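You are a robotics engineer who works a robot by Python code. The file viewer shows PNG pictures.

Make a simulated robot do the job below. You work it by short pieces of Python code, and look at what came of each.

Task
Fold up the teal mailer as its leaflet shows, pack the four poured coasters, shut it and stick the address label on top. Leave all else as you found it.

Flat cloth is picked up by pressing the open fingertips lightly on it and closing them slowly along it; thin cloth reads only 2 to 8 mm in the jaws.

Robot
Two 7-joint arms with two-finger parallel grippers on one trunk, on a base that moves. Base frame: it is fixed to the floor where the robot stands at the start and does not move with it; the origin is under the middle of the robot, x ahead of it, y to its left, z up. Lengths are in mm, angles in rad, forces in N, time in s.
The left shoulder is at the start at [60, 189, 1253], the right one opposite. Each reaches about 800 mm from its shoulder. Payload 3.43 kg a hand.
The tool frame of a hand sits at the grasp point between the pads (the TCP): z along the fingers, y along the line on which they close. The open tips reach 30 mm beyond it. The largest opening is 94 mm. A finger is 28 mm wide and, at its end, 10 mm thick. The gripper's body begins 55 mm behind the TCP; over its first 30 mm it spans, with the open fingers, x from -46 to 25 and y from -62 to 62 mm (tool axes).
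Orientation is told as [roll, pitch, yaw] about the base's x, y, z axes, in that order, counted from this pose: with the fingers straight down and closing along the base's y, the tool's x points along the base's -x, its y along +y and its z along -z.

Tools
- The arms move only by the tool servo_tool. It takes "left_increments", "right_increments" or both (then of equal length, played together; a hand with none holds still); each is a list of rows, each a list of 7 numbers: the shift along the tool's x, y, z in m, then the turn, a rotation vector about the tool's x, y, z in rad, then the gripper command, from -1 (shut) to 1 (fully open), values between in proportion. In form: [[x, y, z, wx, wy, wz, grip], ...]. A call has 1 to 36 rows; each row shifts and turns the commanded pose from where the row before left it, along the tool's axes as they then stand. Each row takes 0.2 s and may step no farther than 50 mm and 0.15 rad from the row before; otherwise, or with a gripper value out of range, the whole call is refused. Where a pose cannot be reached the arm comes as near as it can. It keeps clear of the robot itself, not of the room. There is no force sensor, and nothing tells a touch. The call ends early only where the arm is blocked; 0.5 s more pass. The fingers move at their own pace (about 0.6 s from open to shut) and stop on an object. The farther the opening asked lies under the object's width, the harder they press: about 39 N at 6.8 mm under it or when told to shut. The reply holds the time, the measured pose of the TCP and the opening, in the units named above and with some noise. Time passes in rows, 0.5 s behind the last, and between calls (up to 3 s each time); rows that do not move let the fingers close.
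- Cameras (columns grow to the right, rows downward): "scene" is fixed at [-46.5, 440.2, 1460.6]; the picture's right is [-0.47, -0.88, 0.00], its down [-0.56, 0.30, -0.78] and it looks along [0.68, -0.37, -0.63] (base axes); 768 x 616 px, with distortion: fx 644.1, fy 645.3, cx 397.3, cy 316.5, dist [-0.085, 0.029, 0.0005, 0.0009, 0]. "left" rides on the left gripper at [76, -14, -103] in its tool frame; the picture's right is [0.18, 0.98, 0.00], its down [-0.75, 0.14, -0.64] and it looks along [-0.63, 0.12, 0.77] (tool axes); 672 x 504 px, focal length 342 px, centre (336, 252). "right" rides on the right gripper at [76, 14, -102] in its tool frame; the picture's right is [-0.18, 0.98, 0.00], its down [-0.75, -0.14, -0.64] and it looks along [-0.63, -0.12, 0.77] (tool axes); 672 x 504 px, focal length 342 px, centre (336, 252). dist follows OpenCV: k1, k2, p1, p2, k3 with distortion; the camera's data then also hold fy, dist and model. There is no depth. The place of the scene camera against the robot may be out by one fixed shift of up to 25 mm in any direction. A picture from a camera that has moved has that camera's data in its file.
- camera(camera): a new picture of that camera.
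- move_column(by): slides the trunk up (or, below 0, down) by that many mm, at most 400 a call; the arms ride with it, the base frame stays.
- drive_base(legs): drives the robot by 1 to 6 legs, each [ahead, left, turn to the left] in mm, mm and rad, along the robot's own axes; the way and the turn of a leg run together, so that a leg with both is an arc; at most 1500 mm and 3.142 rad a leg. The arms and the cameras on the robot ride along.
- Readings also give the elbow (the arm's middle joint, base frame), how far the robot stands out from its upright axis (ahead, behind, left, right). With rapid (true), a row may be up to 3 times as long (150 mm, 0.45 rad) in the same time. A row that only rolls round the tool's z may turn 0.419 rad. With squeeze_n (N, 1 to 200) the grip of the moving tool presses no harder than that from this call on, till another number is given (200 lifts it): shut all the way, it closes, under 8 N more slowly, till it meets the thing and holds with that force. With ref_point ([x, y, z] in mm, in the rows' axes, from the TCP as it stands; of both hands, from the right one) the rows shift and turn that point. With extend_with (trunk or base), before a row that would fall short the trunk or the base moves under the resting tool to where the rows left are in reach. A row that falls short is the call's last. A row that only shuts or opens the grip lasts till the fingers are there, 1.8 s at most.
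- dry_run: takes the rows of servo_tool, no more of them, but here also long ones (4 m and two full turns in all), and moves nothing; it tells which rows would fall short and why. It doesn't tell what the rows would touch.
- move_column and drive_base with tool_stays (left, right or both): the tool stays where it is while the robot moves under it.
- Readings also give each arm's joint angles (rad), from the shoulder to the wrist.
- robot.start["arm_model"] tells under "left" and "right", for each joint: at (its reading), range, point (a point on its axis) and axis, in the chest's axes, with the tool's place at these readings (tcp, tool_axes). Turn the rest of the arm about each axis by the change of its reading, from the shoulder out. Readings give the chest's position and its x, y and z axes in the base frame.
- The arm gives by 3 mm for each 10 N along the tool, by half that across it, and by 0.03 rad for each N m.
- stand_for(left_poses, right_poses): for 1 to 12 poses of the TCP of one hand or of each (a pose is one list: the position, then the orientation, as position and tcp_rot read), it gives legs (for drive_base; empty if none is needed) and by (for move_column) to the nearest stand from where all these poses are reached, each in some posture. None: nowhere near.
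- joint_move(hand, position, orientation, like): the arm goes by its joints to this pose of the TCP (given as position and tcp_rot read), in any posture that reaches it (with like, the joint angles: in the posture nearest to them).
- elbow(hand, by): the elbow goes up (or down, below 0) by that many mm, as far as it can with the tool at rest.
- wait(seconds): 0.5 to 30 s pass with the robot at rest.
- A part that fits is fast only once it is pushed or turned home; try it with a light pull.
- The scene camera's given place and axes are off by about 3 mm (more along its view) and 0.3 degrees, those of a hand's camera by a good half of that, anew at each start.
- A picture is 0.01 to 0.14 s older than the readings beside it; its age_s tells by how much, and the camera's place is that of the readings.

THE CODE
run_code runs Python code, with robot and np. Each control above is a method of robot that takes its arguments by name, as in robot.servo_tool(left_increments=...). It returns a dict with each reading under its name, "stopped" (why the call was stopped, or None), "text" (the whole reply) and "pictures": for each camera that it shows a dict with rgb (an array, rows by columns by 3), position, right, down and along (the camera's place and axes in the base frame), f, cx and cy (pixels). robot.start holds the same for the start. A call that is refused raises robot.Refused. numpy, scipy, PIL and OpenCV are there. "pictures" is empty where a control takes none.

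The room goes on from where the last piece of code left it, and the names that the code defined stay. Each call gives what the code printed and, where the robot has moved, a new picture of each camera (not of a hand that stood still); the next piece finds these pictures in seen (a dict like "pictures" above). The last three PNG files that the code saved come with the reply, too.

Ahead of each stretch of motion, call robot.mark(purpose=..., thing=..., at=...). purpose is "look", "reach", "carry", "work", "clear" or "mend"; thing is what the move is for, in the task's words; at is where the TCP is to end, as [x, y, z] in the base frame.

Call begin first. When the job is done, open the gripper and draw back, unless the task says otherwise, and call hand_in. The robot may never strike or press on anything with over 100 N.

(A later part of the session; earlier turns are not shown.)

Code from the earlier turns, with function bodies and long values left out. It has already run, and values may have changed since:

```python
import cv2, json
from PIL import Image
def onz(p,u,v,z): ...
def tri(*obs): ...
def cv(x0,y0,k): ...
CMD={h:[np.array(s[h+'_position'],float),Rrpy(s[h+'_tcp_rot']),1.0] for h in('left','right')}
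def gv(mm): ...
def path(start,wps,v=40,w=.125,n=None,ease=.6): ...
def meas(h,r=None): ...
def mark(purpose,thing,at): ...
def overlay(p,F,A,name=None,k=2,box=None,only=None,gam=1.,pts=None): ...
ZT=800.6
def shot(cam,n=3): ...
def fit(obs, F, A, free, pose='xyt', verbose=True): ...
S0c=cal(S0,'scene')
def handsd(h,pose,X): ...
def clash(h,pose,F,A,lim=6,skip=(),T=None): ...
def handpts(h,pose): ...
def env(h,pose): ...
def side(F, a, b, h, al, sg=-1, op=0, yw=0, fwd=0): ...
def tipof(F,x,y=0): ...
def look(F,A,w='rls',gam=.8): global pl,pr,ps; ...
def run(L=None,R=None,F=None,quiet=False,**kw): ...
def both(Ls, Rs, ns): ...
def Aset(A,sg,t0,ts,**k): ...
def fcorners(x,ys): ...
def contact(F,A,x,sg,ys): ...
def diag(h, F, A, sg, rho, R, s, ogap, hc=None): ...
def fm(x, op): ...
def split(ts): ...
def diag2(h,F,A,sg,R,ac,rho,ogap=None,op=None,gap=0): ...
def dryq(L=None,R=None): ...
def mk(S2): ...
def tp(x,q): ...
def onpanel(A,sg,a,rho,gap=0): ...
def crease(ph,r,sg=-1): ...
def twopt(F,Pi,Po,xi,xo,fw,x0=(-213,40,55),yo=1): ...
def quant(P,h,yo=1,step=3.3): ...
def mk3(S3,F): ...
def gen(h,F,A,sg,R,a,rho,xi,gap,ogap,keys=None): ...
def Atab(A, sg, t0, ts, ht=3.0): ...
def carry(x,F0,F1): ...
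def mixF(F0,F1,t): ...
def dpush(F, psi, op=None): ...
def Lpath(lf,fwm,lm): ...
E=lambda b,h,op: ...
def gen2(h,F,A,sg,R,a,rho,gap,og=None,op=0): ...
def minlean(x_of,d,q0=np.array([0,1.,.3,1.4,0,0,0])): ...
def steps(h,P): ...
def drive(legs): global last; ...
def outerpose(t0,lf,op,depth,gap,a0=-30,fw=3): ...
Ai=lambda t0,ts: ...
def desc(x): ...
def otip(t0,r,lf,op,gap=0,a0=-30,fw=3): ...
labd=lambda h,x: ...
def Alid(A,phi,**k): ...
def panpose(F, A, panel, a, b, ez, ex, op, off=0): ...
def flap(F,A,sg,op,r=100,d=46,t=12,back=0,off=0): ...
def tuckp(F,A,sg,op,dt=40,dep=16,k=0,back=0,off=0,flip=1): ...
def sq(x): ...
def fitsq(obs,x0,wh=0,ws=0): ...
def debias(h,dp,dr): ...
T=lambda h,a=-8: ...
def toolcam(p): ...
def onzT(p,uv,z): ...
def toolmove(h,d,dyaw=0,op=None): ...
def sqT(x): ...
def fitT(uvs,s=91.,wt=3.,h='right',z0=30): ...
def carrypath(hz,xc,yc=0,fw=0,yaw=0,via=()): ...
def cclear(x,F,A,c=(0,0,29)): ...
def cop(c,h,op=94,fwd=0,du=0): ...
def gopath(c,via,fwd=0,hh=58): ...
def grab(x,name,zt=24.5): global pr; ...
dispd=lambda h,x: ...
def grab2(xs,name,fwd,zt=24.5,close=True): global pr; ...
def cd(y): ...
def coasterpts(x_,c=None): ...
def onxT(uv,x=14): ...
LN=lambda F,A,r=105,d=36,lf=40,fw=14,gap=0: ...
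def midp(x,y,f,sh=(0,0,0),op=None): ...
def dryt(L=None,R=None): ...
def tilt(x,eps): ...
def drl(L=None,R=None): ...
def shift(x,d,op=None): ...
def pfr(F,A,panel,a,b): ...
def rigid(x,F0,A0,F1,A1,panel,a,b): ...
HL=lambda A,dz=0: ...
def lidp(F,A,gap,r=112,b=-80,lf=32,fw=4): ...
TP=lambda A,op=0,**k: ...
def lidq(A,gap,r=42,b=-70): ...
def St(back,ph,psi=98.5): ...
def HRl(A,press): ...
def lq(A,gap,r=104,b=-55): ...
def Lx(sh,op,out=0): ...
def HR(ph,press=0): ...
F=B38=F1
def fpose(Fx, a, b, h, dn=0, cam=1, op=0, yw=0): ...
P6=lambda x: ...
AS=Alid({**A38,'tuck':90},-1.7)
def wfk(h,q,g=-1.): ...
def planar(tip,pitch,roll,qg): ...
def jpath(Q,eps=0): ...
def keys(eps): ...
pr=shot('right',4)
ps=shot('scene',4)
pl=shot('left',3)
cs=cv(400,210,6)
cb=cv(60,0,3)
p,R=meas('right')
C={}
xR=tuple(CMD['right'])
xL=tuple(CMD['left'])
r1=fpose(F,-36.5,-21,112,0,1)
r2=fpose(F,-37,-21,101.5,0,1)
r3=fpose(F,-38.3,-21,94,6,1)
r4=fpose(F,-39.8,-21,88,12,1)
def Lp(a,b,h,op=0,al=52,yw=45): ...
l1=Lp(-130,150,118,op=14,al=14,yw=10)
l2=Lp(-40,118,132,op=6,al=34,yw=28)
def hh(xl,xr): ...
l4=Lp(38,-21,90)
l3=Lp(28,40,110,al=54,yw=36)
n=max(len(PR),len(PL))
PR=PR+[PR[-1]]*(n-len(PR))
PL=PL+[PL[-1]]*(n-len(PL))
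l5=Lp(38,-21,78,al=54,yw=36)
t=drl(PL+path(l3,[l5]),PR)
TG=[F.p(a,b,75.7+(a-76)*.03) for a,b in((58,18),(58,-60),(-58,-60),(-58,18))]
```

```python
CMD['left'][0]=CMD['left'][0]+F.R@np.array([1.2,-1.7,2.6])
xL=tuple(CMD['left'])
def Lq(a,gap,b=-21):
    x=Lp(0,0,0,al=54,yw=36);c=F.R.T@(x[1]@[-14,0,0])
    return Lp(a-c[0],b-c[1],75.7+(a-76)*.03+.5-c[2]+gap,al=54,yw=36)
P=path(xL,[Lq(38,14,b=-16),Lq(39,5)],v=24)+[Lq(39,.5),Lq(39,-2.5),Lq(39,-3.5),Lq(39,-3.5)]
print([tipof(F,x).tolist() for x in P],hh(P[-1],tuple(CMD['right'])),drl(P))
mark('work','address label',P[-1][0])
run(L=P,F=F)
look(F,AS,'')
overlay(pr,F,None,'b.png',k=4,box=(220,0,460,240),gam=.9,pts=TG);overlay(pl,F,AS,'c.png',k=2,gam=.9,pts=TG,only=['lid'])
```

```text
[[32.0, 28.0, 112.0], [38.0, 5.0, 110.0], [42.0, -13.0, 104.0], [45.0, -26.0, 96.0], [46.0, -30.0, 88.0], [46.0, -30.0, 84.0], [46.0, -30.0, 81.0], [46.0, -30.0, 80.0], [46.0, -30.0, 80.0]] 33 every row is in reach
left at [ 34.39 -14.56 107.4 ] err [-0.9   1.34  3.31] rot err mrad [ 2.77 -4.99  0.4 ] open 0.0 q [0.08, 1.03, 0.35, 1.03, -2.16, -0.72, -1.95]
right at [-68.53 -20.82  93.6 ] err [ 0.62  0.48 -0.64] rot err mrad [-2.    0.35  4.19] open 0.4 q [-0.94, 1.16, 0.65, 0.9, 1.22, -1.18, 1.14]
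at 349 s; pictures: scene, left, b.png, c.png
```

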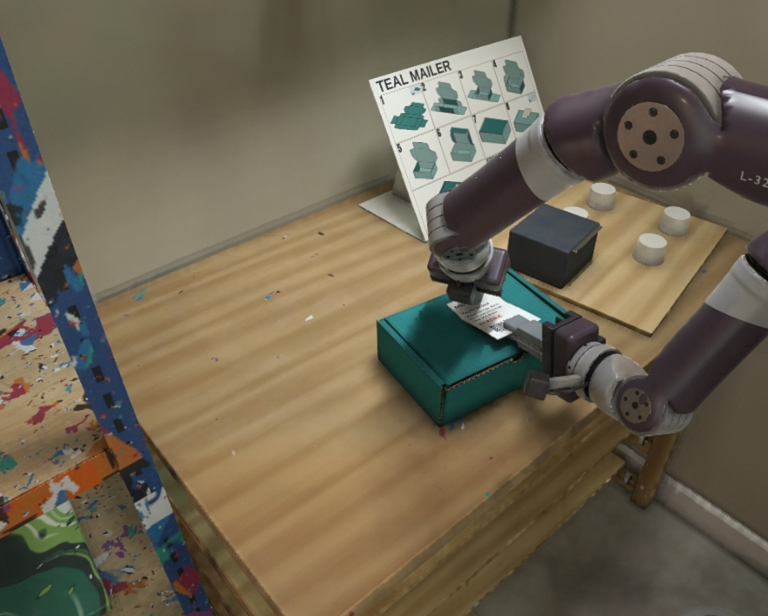

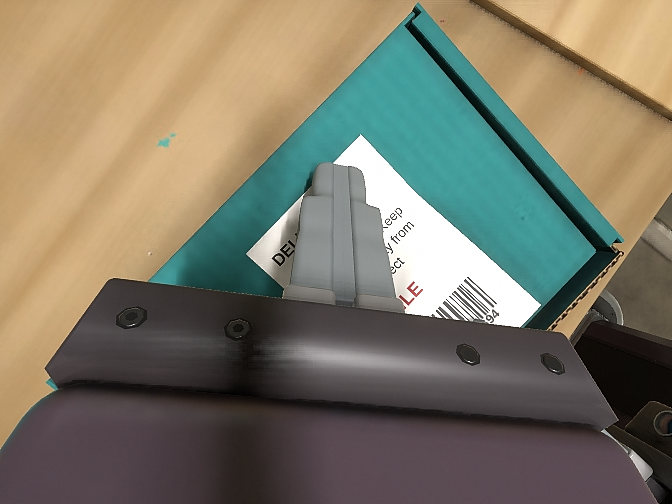

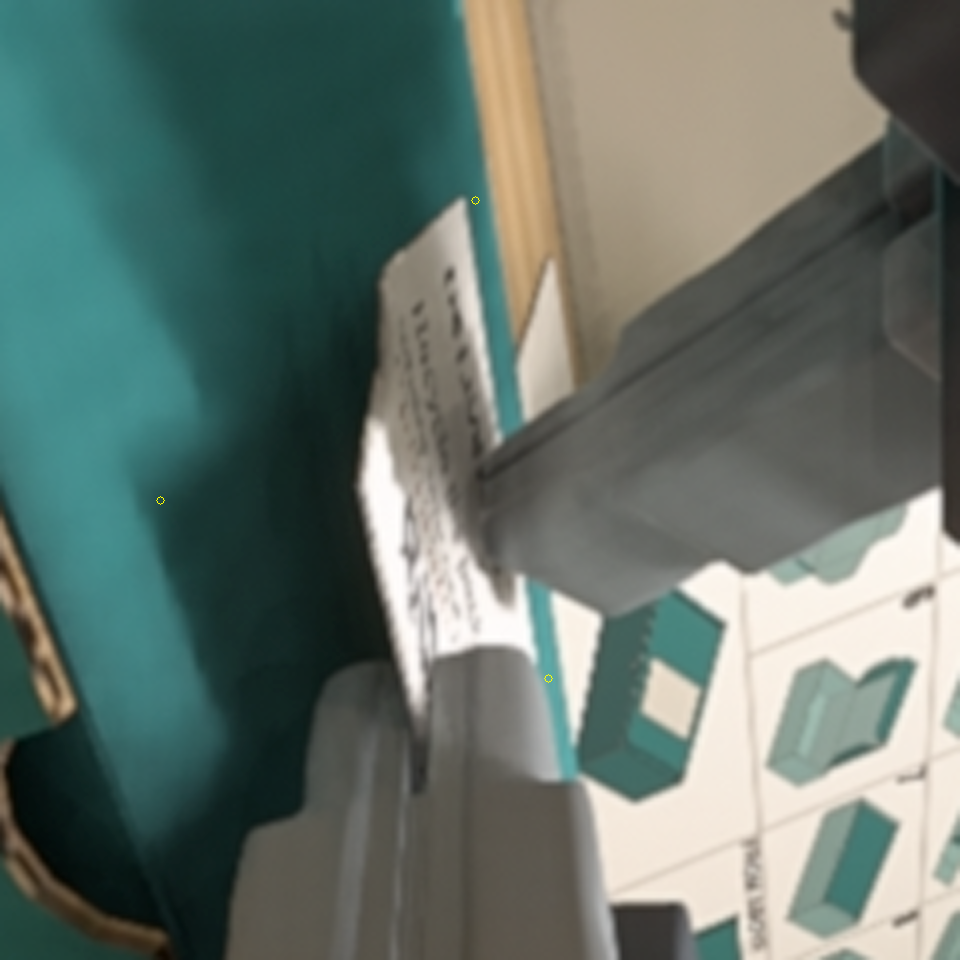

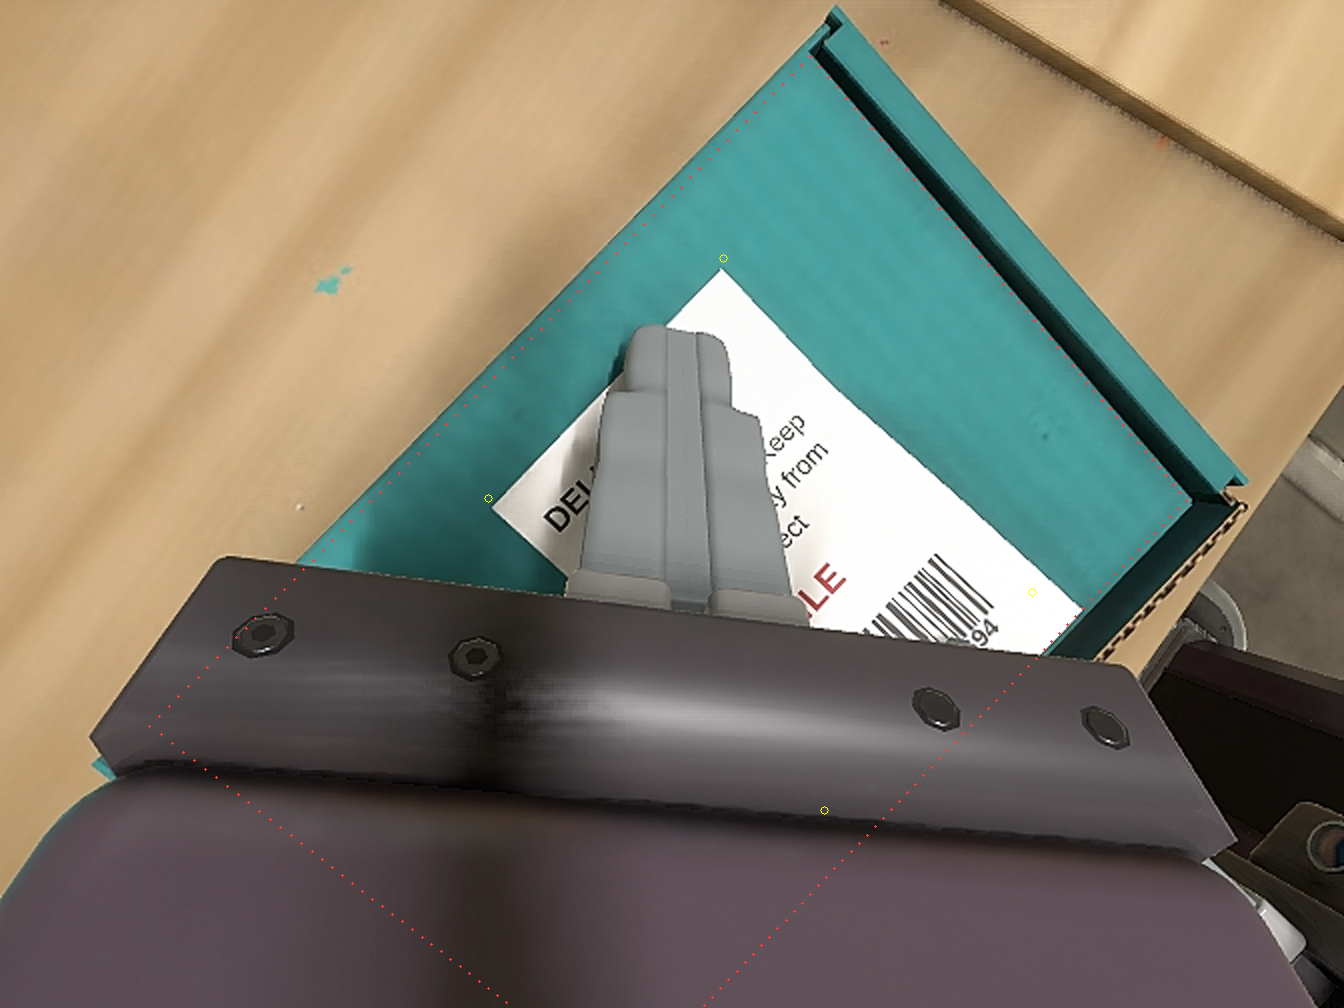

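```python
xR=tuple(CMD['right']);xL=tuple(CMD['left'])
def Rx_(up,back,op): return (xR[0]+xR[1][:,1]*up-xR[1][:,2]*back,xR[1],gv(op))
o3=Rx_(4,34,8)
e1=fpose(F,-100,-60,110,17,1,op=20,yw=3);e2=fpose(F,-108,-165,135,26,1,op=60,yw=9)
P=[Rx_(2,0,0),Rx_(4,0,8),Rx_(4,0,8),Rx_(4,6,8),Rx_(4,18,8),o3];P[0]=(P[0][0],P[0][1],-1.)
P2=path(o3,[e1,e2],v=34,ease=.4)
P=P+P2
for x in P: print(tipof(F,x),round((x[2]+1)*47),clash('right',x,F,AS,lim=9),env('right',x),hh(xL,x))
t=drl(None,P);print(t)
```

```text
[-39. -21.  90.] 0 [] (52, 193, 410) 31
[-39. -21.  92.] 8 [('F-', 'front', 7), ('f-', 'lid', 8)] (54, 193, 410) 25
[-39. -21.  92.] 8 [('F-', 'front', 7), ('f-', 'lid', 8)] (54, 193, 410) 25
[-45. -21.  93.] 8 [('F-', 'front', 7)] (56, 196, 413) 25
[-57. -21.  96.] 8 [] (58, 202, 418) 26
[-72. -21.  99.] 8 [] (61, 212, 426) 34
[-86. -35. 103.] 12 [] (87, 210, 446) 45
[-100.  -60.  110.] 20 [] (90, 204, 478) 66
[-102.  -87.  117.] 31 [] (92, 190, 505) 82
[-105. -116.  124.] 42 [] (95, 179, 534) 99
[-107. -146.  131.] 53 [] (97, 164, 564) 118
[-108. -165.  135.] 60 [] (99, 158, 583) 133
every row is in reach
at 349 s; pictures: scene
```

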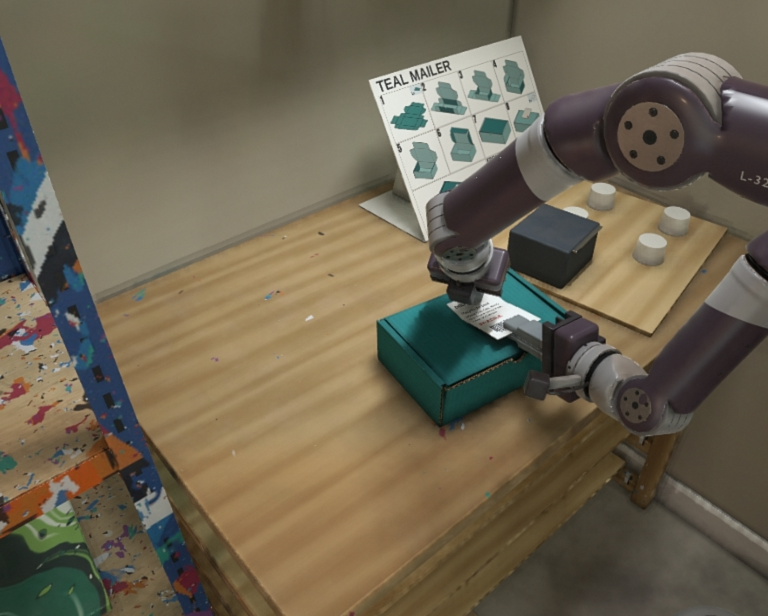

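```python
mark('clear','address label',o3[0])
run(R=P[:6],F=F)
look(F,AS,'')
overlay(pr,F,None,'b.png',k=4,box=(200,0,460,240),gam=.9,pts=TG);overlay(ps,F,None,'a.png',k=7,box=(410,260,590,390),gam=.9,pts=TG)
```

```text
left at [ 34.49 -14.56 107.3 ] err [-0.8   1.34  3.21] rot err mrad [ 4.4  -3.81  3.39] open 0.0 q [0.08, 1.04, 0.34, 1.03, -2.16, -0.72, -1.95]
right at [-102.9   -22.41  104.6 ] err [-1.33 -1.11 -0.62] rot err mrad [-1.01  3.35  7.19] open 8.5 q [-1.01, 1.08, 0.7, 0.98, 1.27, -1.23, 1.18]
at 351 s; pictures: scene, right, b.png, a.png
```

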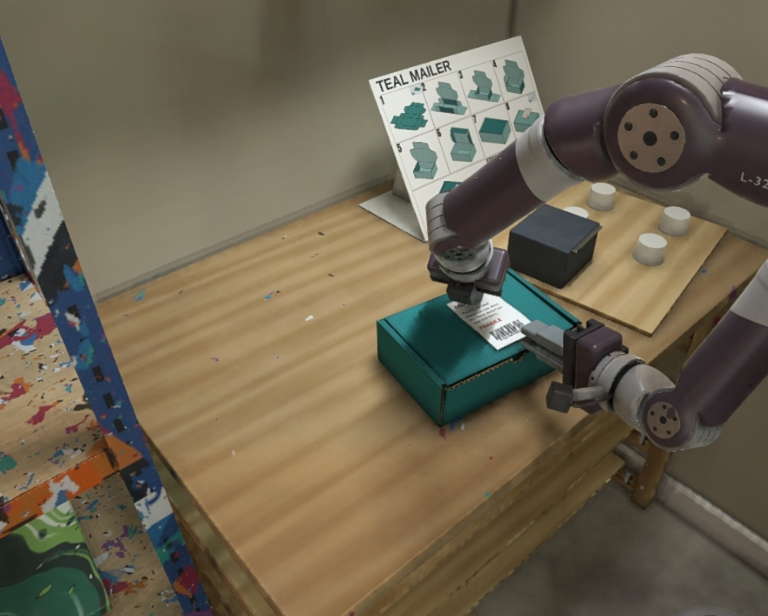

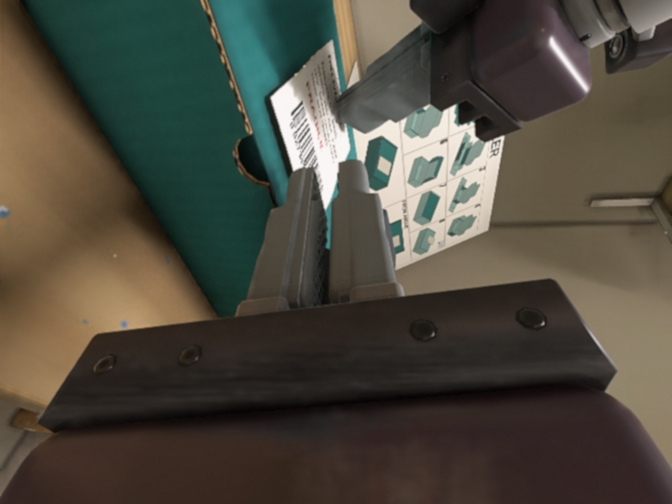

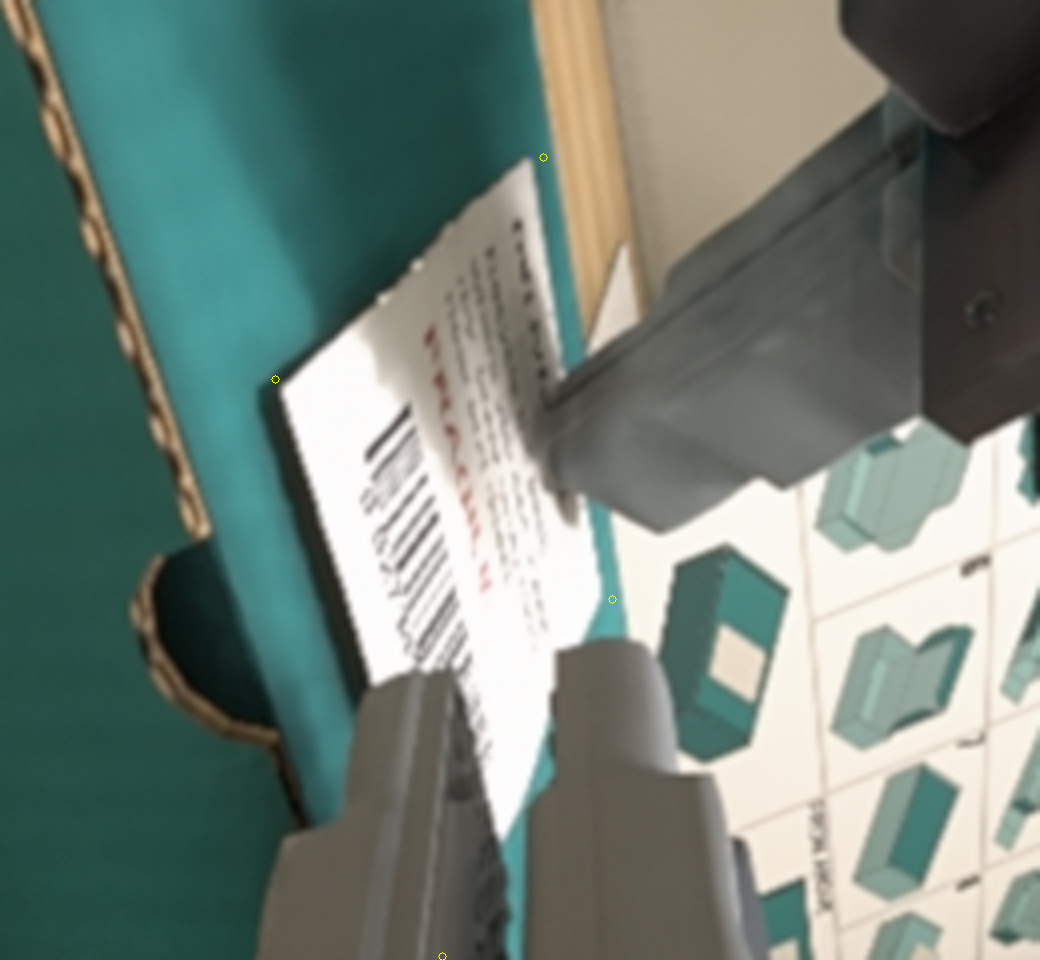

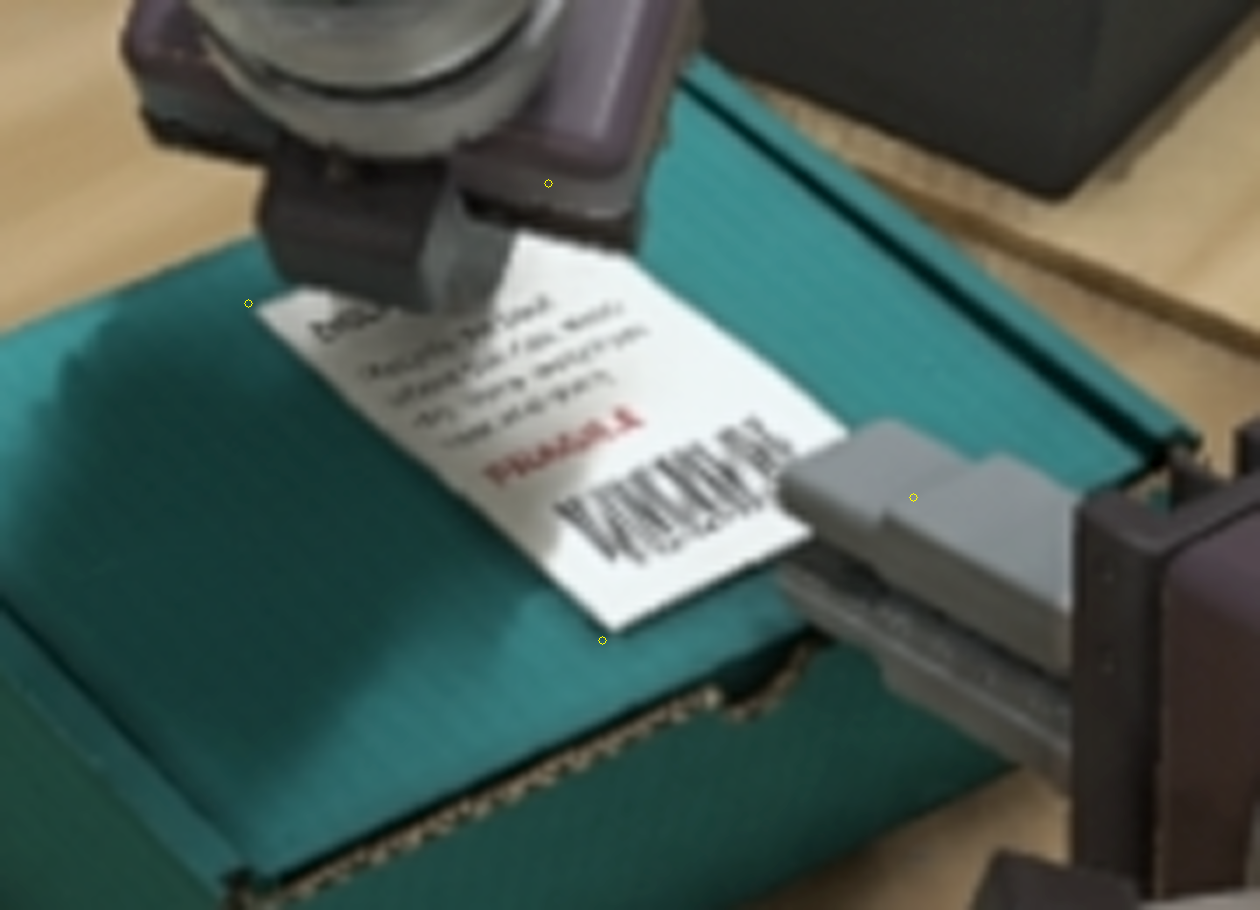

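```python
xR=tuple(CMD['right']);xL=tuple(CMD['left'])
e2=fpose(F,-110,-170,140,28,1,op=94,yw=9)
PR=path(xR,[e1,e2],v=34)
def hop(a0,a1): return [Lq(a0,2.5),Lq(a0+(a1-a0)*.25,8),Lq(a0+(a1-a0)*.75,8),Lq(a1,4),Lq(a1,0),Lq(a1,-3),Lq(a1,-4),Lq(a1,-4),Lq(a1,-4)]
PL=hop(39,0)+hop(0,-39)
PR=PR+[PR[-1]]*(len(PL)-len(PR))
print([hh(a,b) for a,b in zip(PL,PR)],[clash('right',b,F,AS,lim=12) for b in PR[:8]],env('right',e2))
t=drl(PL,PR);print(t);assert 'every row' in t
mark('work','address label',PL[-1][0])
run(L=PL[:9],R=PR[:9],F=F)
run(L=PL[9:],F=F)
look(F,AS,'')
overlay(pl,F,None,'b.png',k=2,gam=.9,pts=TG);overlay(ps,F,None,'a.png',k=5,box=(365,240,605,430),gam=.9,pts=TG)
```

```text
[44, 60, 63, 75, 105, 120, 120, 120, 120, 118, 115, 114, 114, 115, 115, 115, 115, 115] [[], [], [], [], [], [], [], []] (89, 163, 587)
every row is in reach
left at [ -4.58 -12.84 106.3 ] err [-0.87  3.06  3.88] rot err mrad [ 3.38 -7.54  2.17] open 0.0 q [0.11, 0.88, 0.51, 1.15, -2.04, -0.67, -2.13]
right at [-134.92 -174.96  152.9 ] err [ 1.25 -0.82 -1.18] rot err mrad [-1.   -0.06  5.11] open 93.9 q [-0.78, 0.36, 1.04, 1.72, 0.79, -1.06, 1.54]
left at [-42.72 -15.38 104.6 ] err [-0.01  0.52  3.35] rot err mrad [ 3.36 -7.54 -2.83] open 0.0 q [0.13, 0.74, 0.64, 1.26, -1.92, -0.64, -2.3]
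right at [-134.51 -174.89  152.8 ] err [ 1.65 -0.74 -1.28] rot err mrad [-2.98 -0.37  5.11] open 93.9 q [-0.78, 0.36, 1.04, 1.72, 0.79, -1.06, 1.54]
at 355 s; pictures: scene, right, left, b.png, a.png
```

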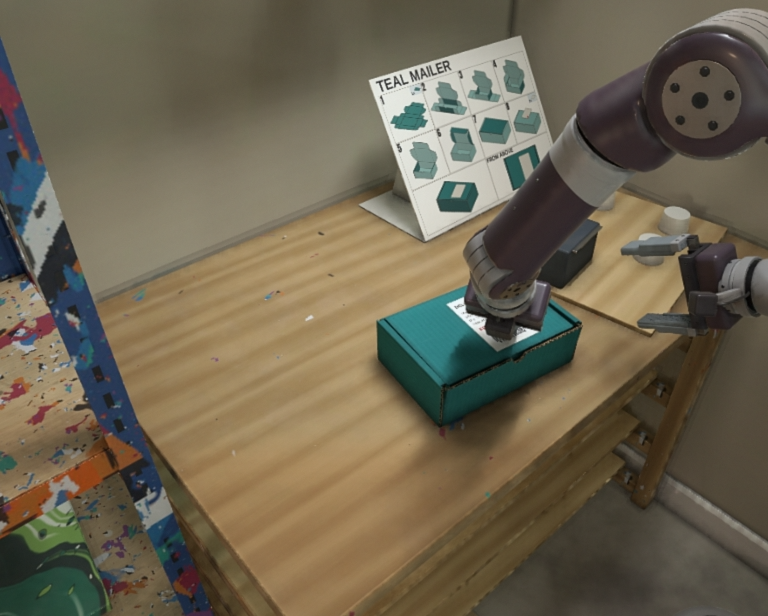

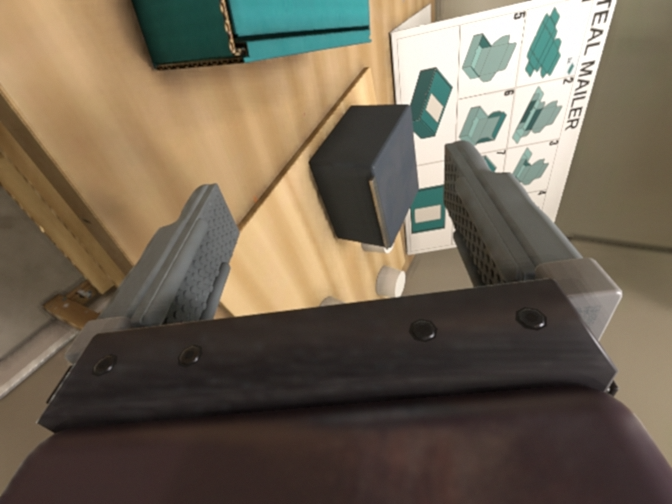

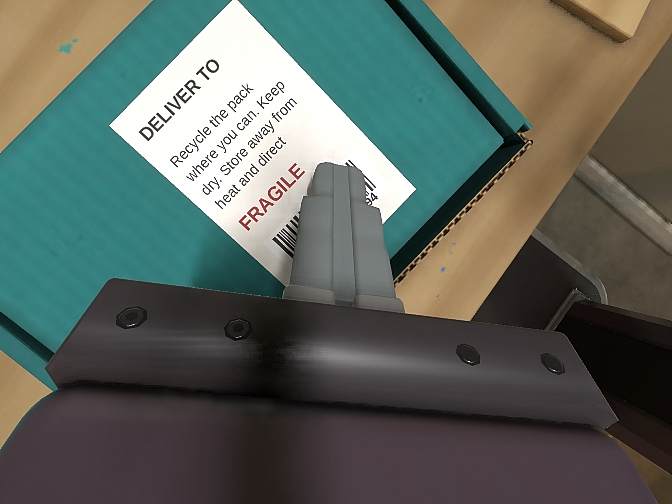

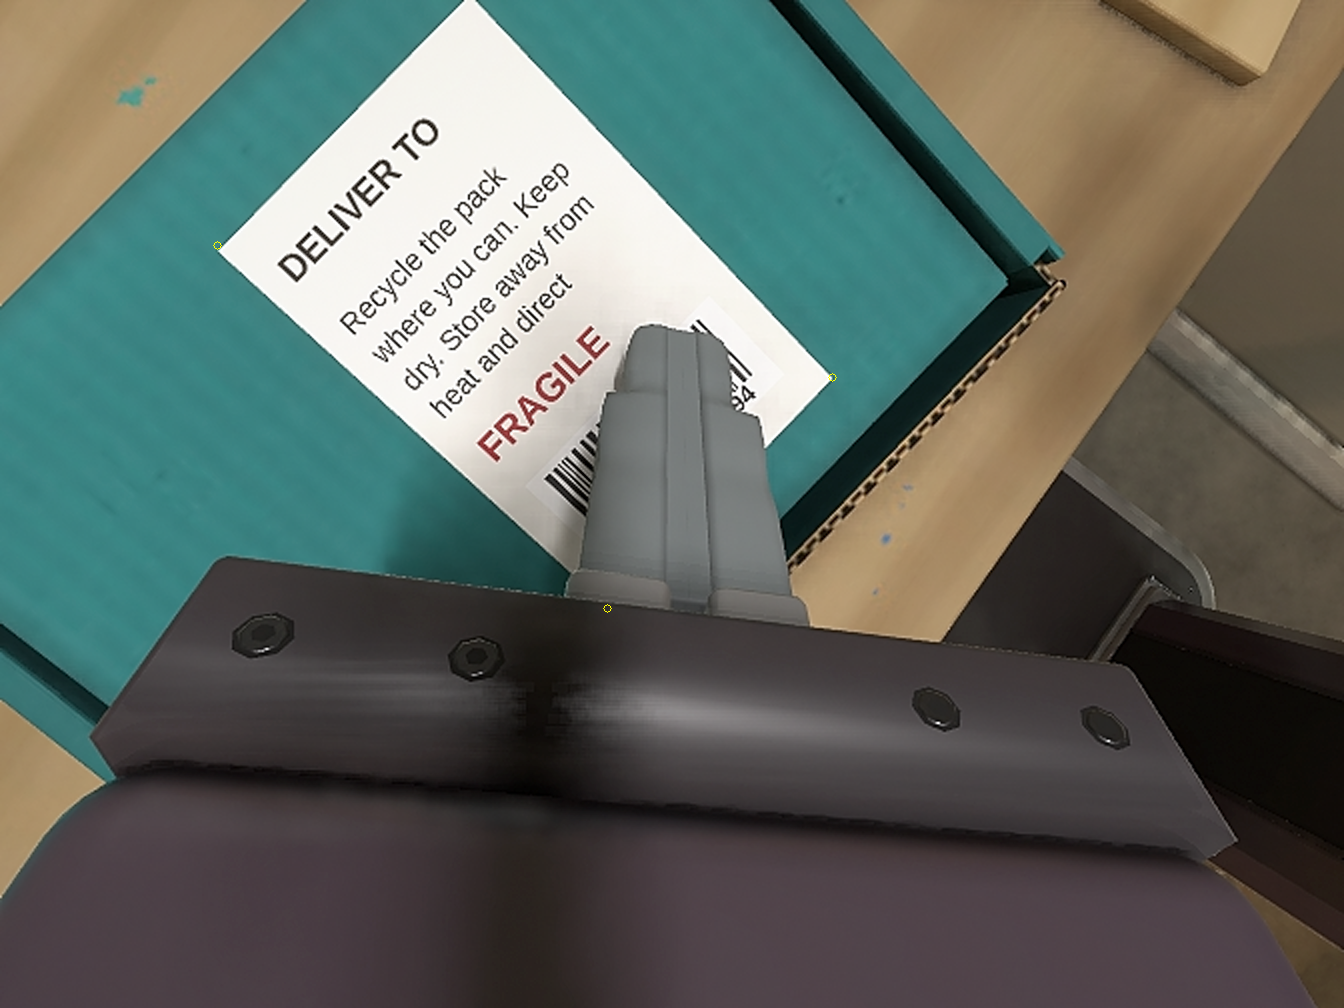

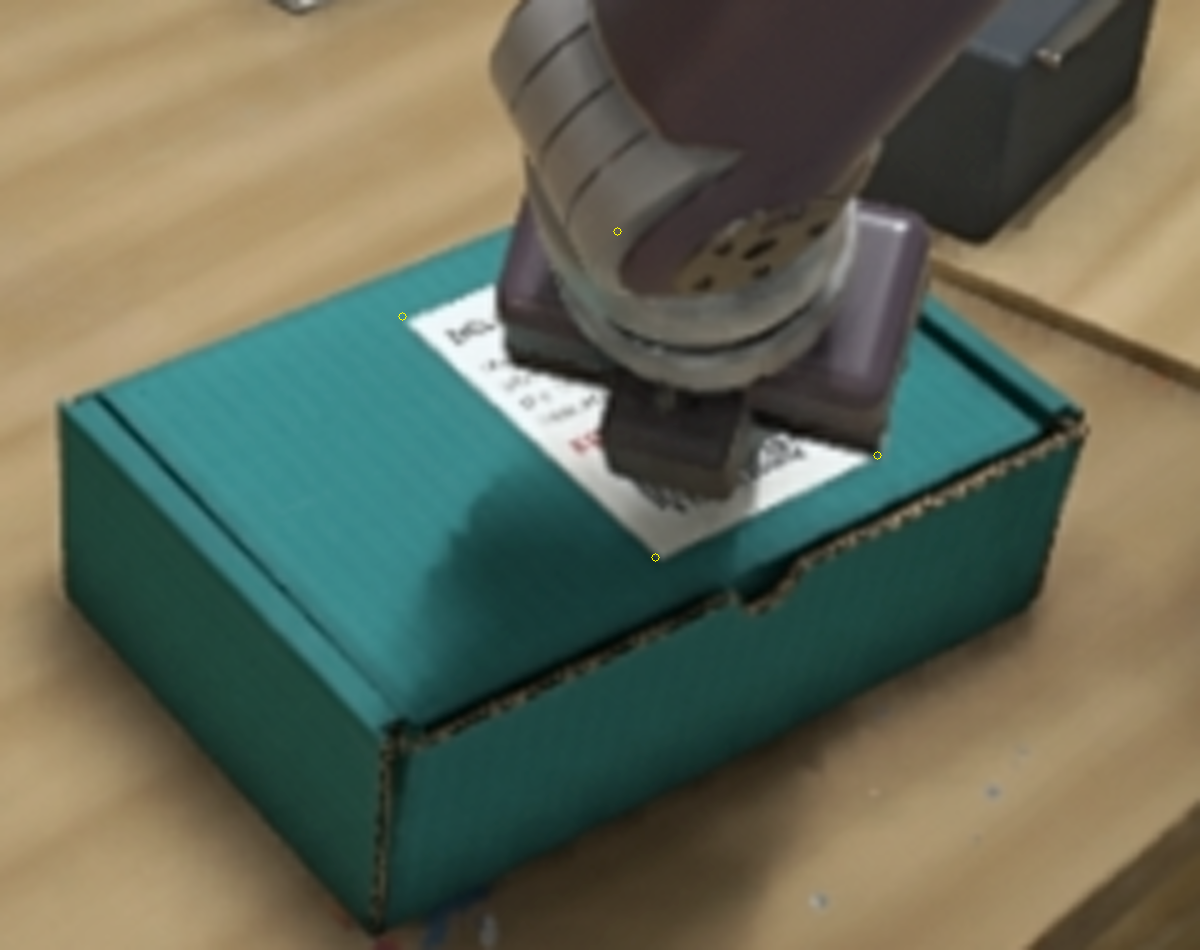

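```python
xL=tuple(CMD['left'])
z1=Lq(-39,12);z2=Lp(-85,25,150,op=50,al=48,yw=42);z3=Lp(-150,75,170,op=94,al=38,yw=48)
P=[Lq(-39,1)]+path(Lq(-39,1),[z1,z2,z3],v=32,ease=.5)
for x in P: print(tipof(F,x),round((x[2]+1)*47),clash('left',x,F,AS,lim=12),env('left',x),hh(x,tuple(CMD['right'])))
t=drl(P);print(t);assert 'every row' in t
mark('clear','address label',z3[0])
run(L=P,F=F)
look(F,AS,'')
overlay(pl,F,None,'b.png',k=2,gam=.9)
```

```text
[-32. -30.  82.] 0 [('f+', 'lid', 3), ('f-', 'lid', 3)] (73, 181, 335) 114
[-32. -30.  96.] 2 [] (87, 183, 335) 113
[-39. -22. 114.] 15 [] (105, 195, 332) 117
[-57.  -3. 133.] 30 [] (123, 224, 326) 115
[-78.  19. 147.] 45 [] (137, 256, 324) 114
[-98.  36. 156.] 60 [] (146, 283, 329) 118
[-119.   53.  164.] 74 [] (153, 309, 334) 120
[-138.   67.  169.] 87 [] (157, 332, 338) 119
[-150.   75.  170.] 94 [] (158, 346, 337) 120
every row is in reach
left at [-170.97   90.32  188.  ] err [-3.4  -0.5  -0.47] rot err mrad [ 2.68 -4.37 -2.85] open 93.6 q [0.63, 0.32, 0.88, 1.59, -1.79, -0.94, -2.71]
right at [-134.53 -173.68  152.2 ] err [ 1.63  0.46 -1.88] rot err mrad [-2.98 -0.37  5.11] open 93.9 q [-0.78, 0.36, 1.04, 1.72, 0.79, -1.06, 1.54]
at 358 s; pictures: scene, left, b.png
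```

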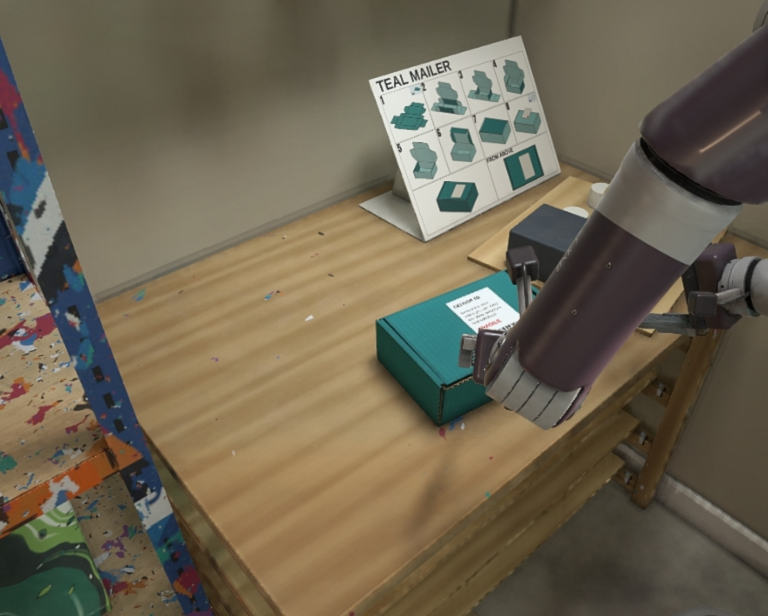

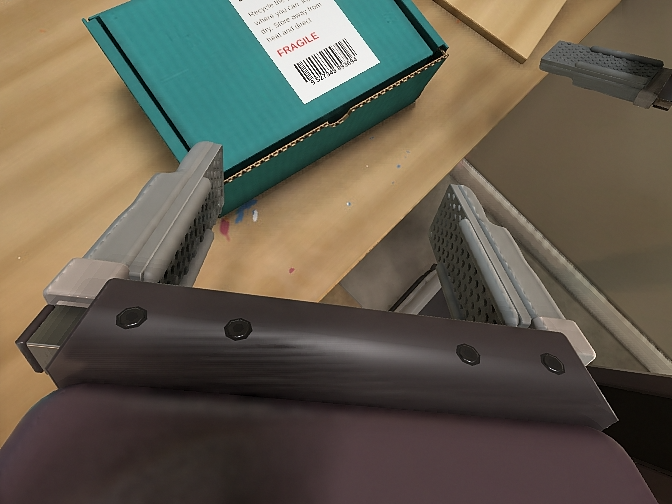

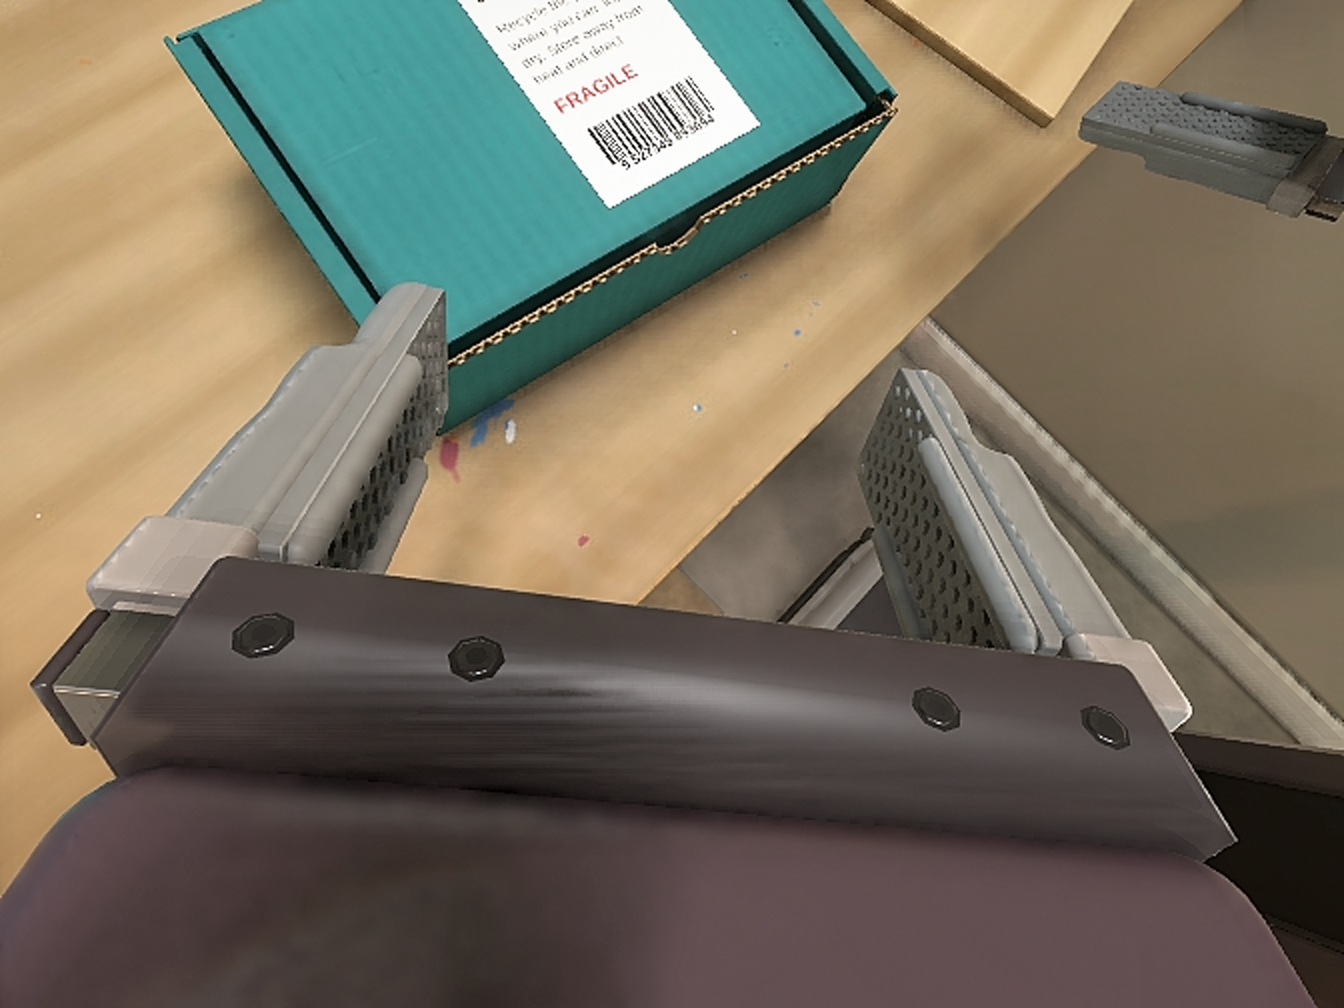

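```python
pl0=pl
r_=robot.wait(seconds=4)
look(F,AS,'')
im=np.vstack([overlay(p,F,None,k=3.5,box=(70,0,470,200),gam=.8) for p in(pl0,pl)]);Image.fromarray(im).save('b.png')
im=np.vstack([overlay(p,F,None,k=3,box=(340,20,768,380),gam=.9) for p in(S0c,ps)]);Image.fromarray(im).save('a.png')
c2=cv(0,0,2)
obs=[(pl,'outL',77.5,191,c2(167,38)),(pl,'front',-149.5,-116,c2(896,108)),(pl,'lid',297,-107,c2(868,107)),(pl,'front',-76,116,c2(440,433)),(pl,'front',-76,-116,c2(831,203))]
F2,A2=fit(obs,F,AS,['front'])
for u in(c2(609,208),c2(760,124)): print(F2.inv(onz(pl,*u,ZT+72.3)))
overlay(pr,F,None,'c.png',k=4,box=(120,0,420,110),gam=.7)
```

```text
shift [0.78 2.91 0.  ] rot [-0.    0.   -0.16] {'front': np.float64(85.9)} res [ 1.  -0.1  0.7 -0.4 -2.   0.2  0.4 -0.  -1.9  0.8]
[-57.99  16.27  72.3 ]
[-57.03 -60.1   72.3 ]
at 362 s; pictures: scene, b.png, c.png
```

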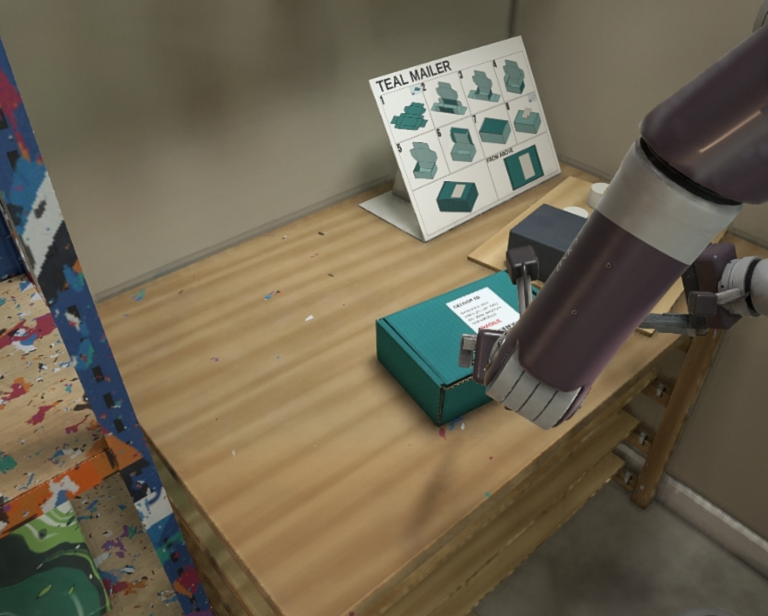

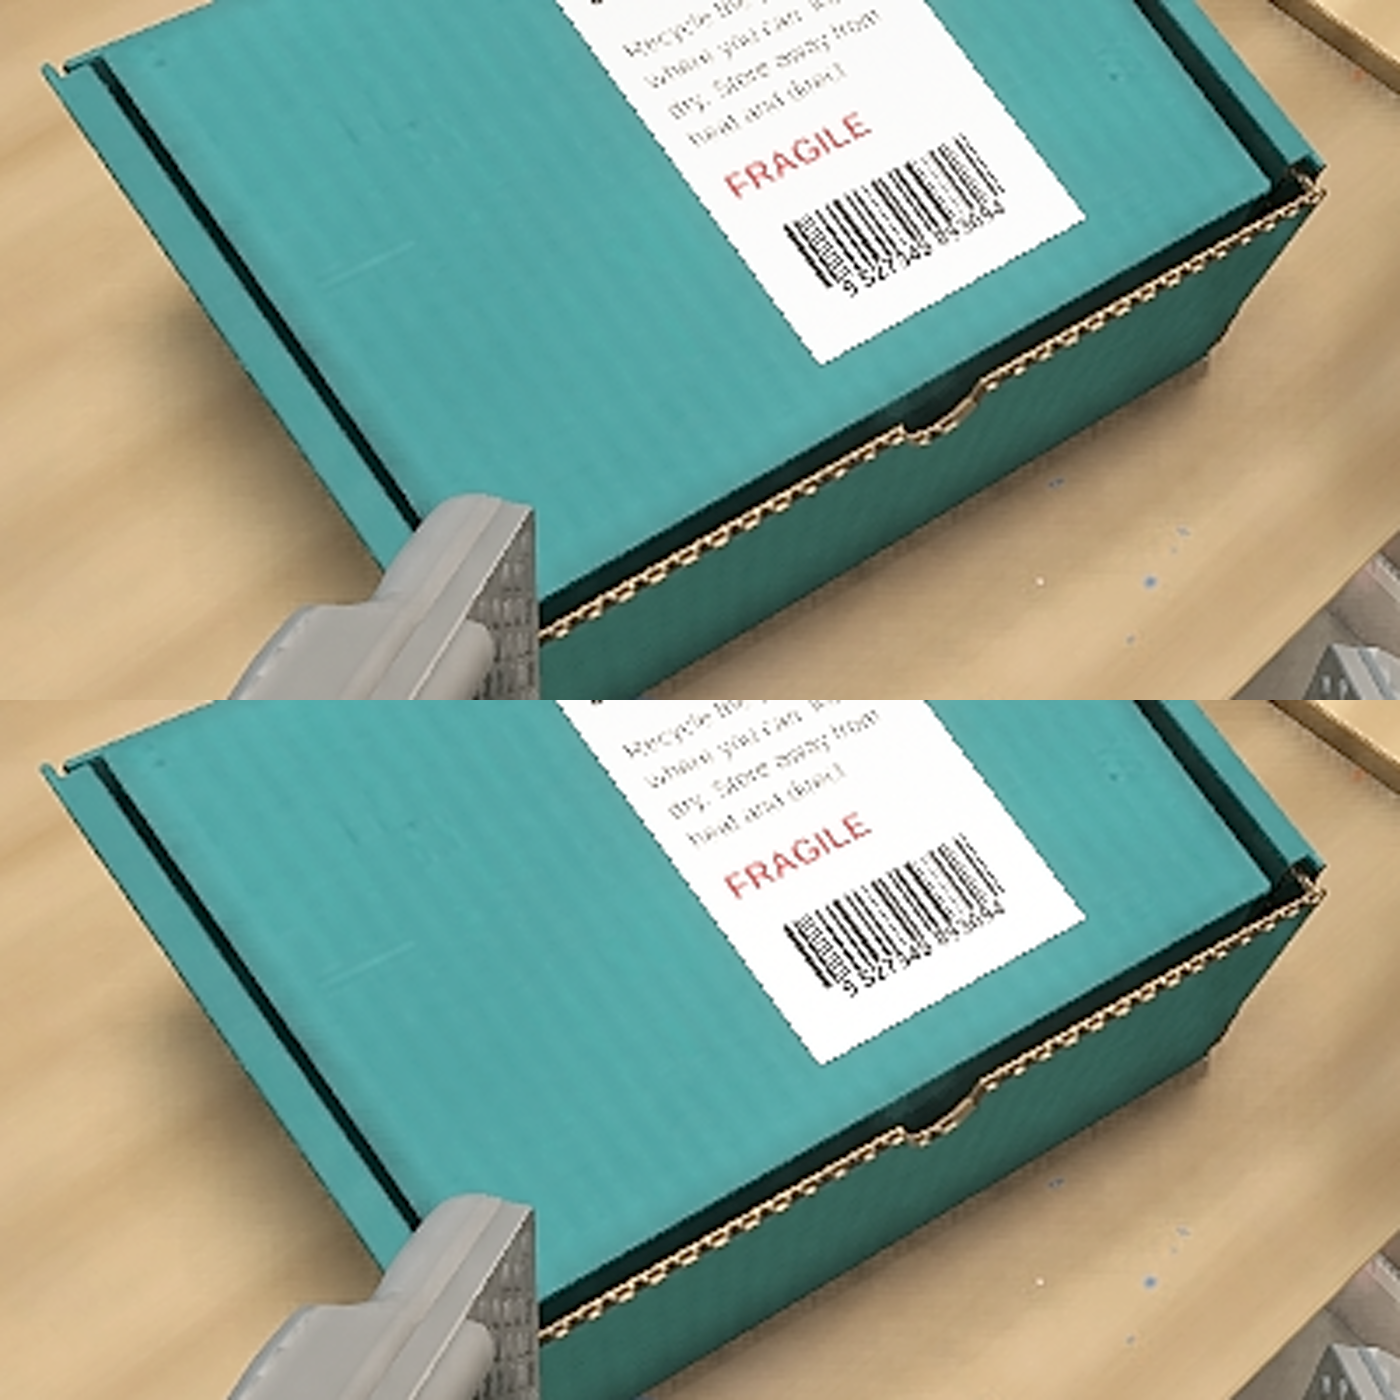

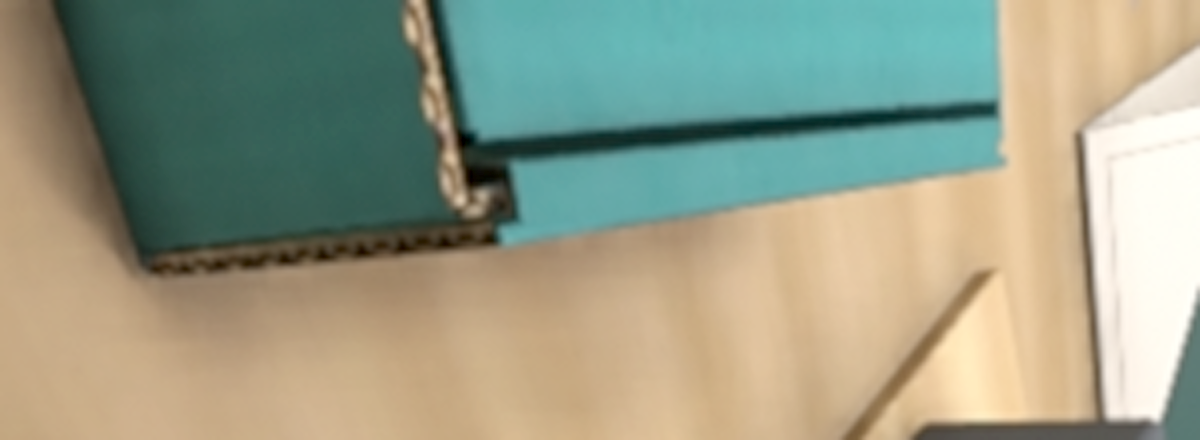

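```python
pl1=shot('left',8);ps1=shot('scene',6)
r_=robot.wait(seconds=12)
pl2=shot('left',8);ps2=shot('scene',6)
def g(p): return cv2.cvtColor(p['rgb'],cv2.COLOR_RGB2GRAY).astype(np.float32)
def sh(a,b,box):
    x0,y0,x1,y1=box;A_=g(a)[y0:y1,x0:x1];B_=g(b)[y0:y1,x0:x1];M=np.eye(2,3,dtype=np.float32)
    cv2.findTransformECC(A_,B_,M,cv2.MOTION_TRANSLATION,(3,100,1e-6),None,3);return M[:,2].round(2)
for nm,bx in(('left wall back corner',(74,10,92,34)),('label',(290,50,385,110)),('right corner',(425,35,455,65)),('notch',(320,105,360,130)),('paint',(215,200,265,245))):
    print(nm,sh(pl0,pl1,bx),sh(pl1,pl2,bx))
im=np.hstack([overlay(p,F,None,k=8,box=(72,0,142,90),gam=.8) for p in(pl0,pl2)]);Image.fromarray(im).save('b.png')
im=np.hstack([overlay(p,F,None,k=2,box=(350,20,700,440),gam=.9) for p in(S0c,ps2)]);Image.fromarray(im).save('a.png')
```

```text
left wall back corner [-0.03  0.08] [0.02 0.04]
label [-0.06  0.07] [0.   0.01]
right corner [-0.01  0.11] [ 0.01 -0.02]
notch [-0.06  0.12] [0.02 0.01]
paint [-0.05  0.08] [ 0.01 -0.03]
at 374 s; pictures: scene, b.png, a.png
```

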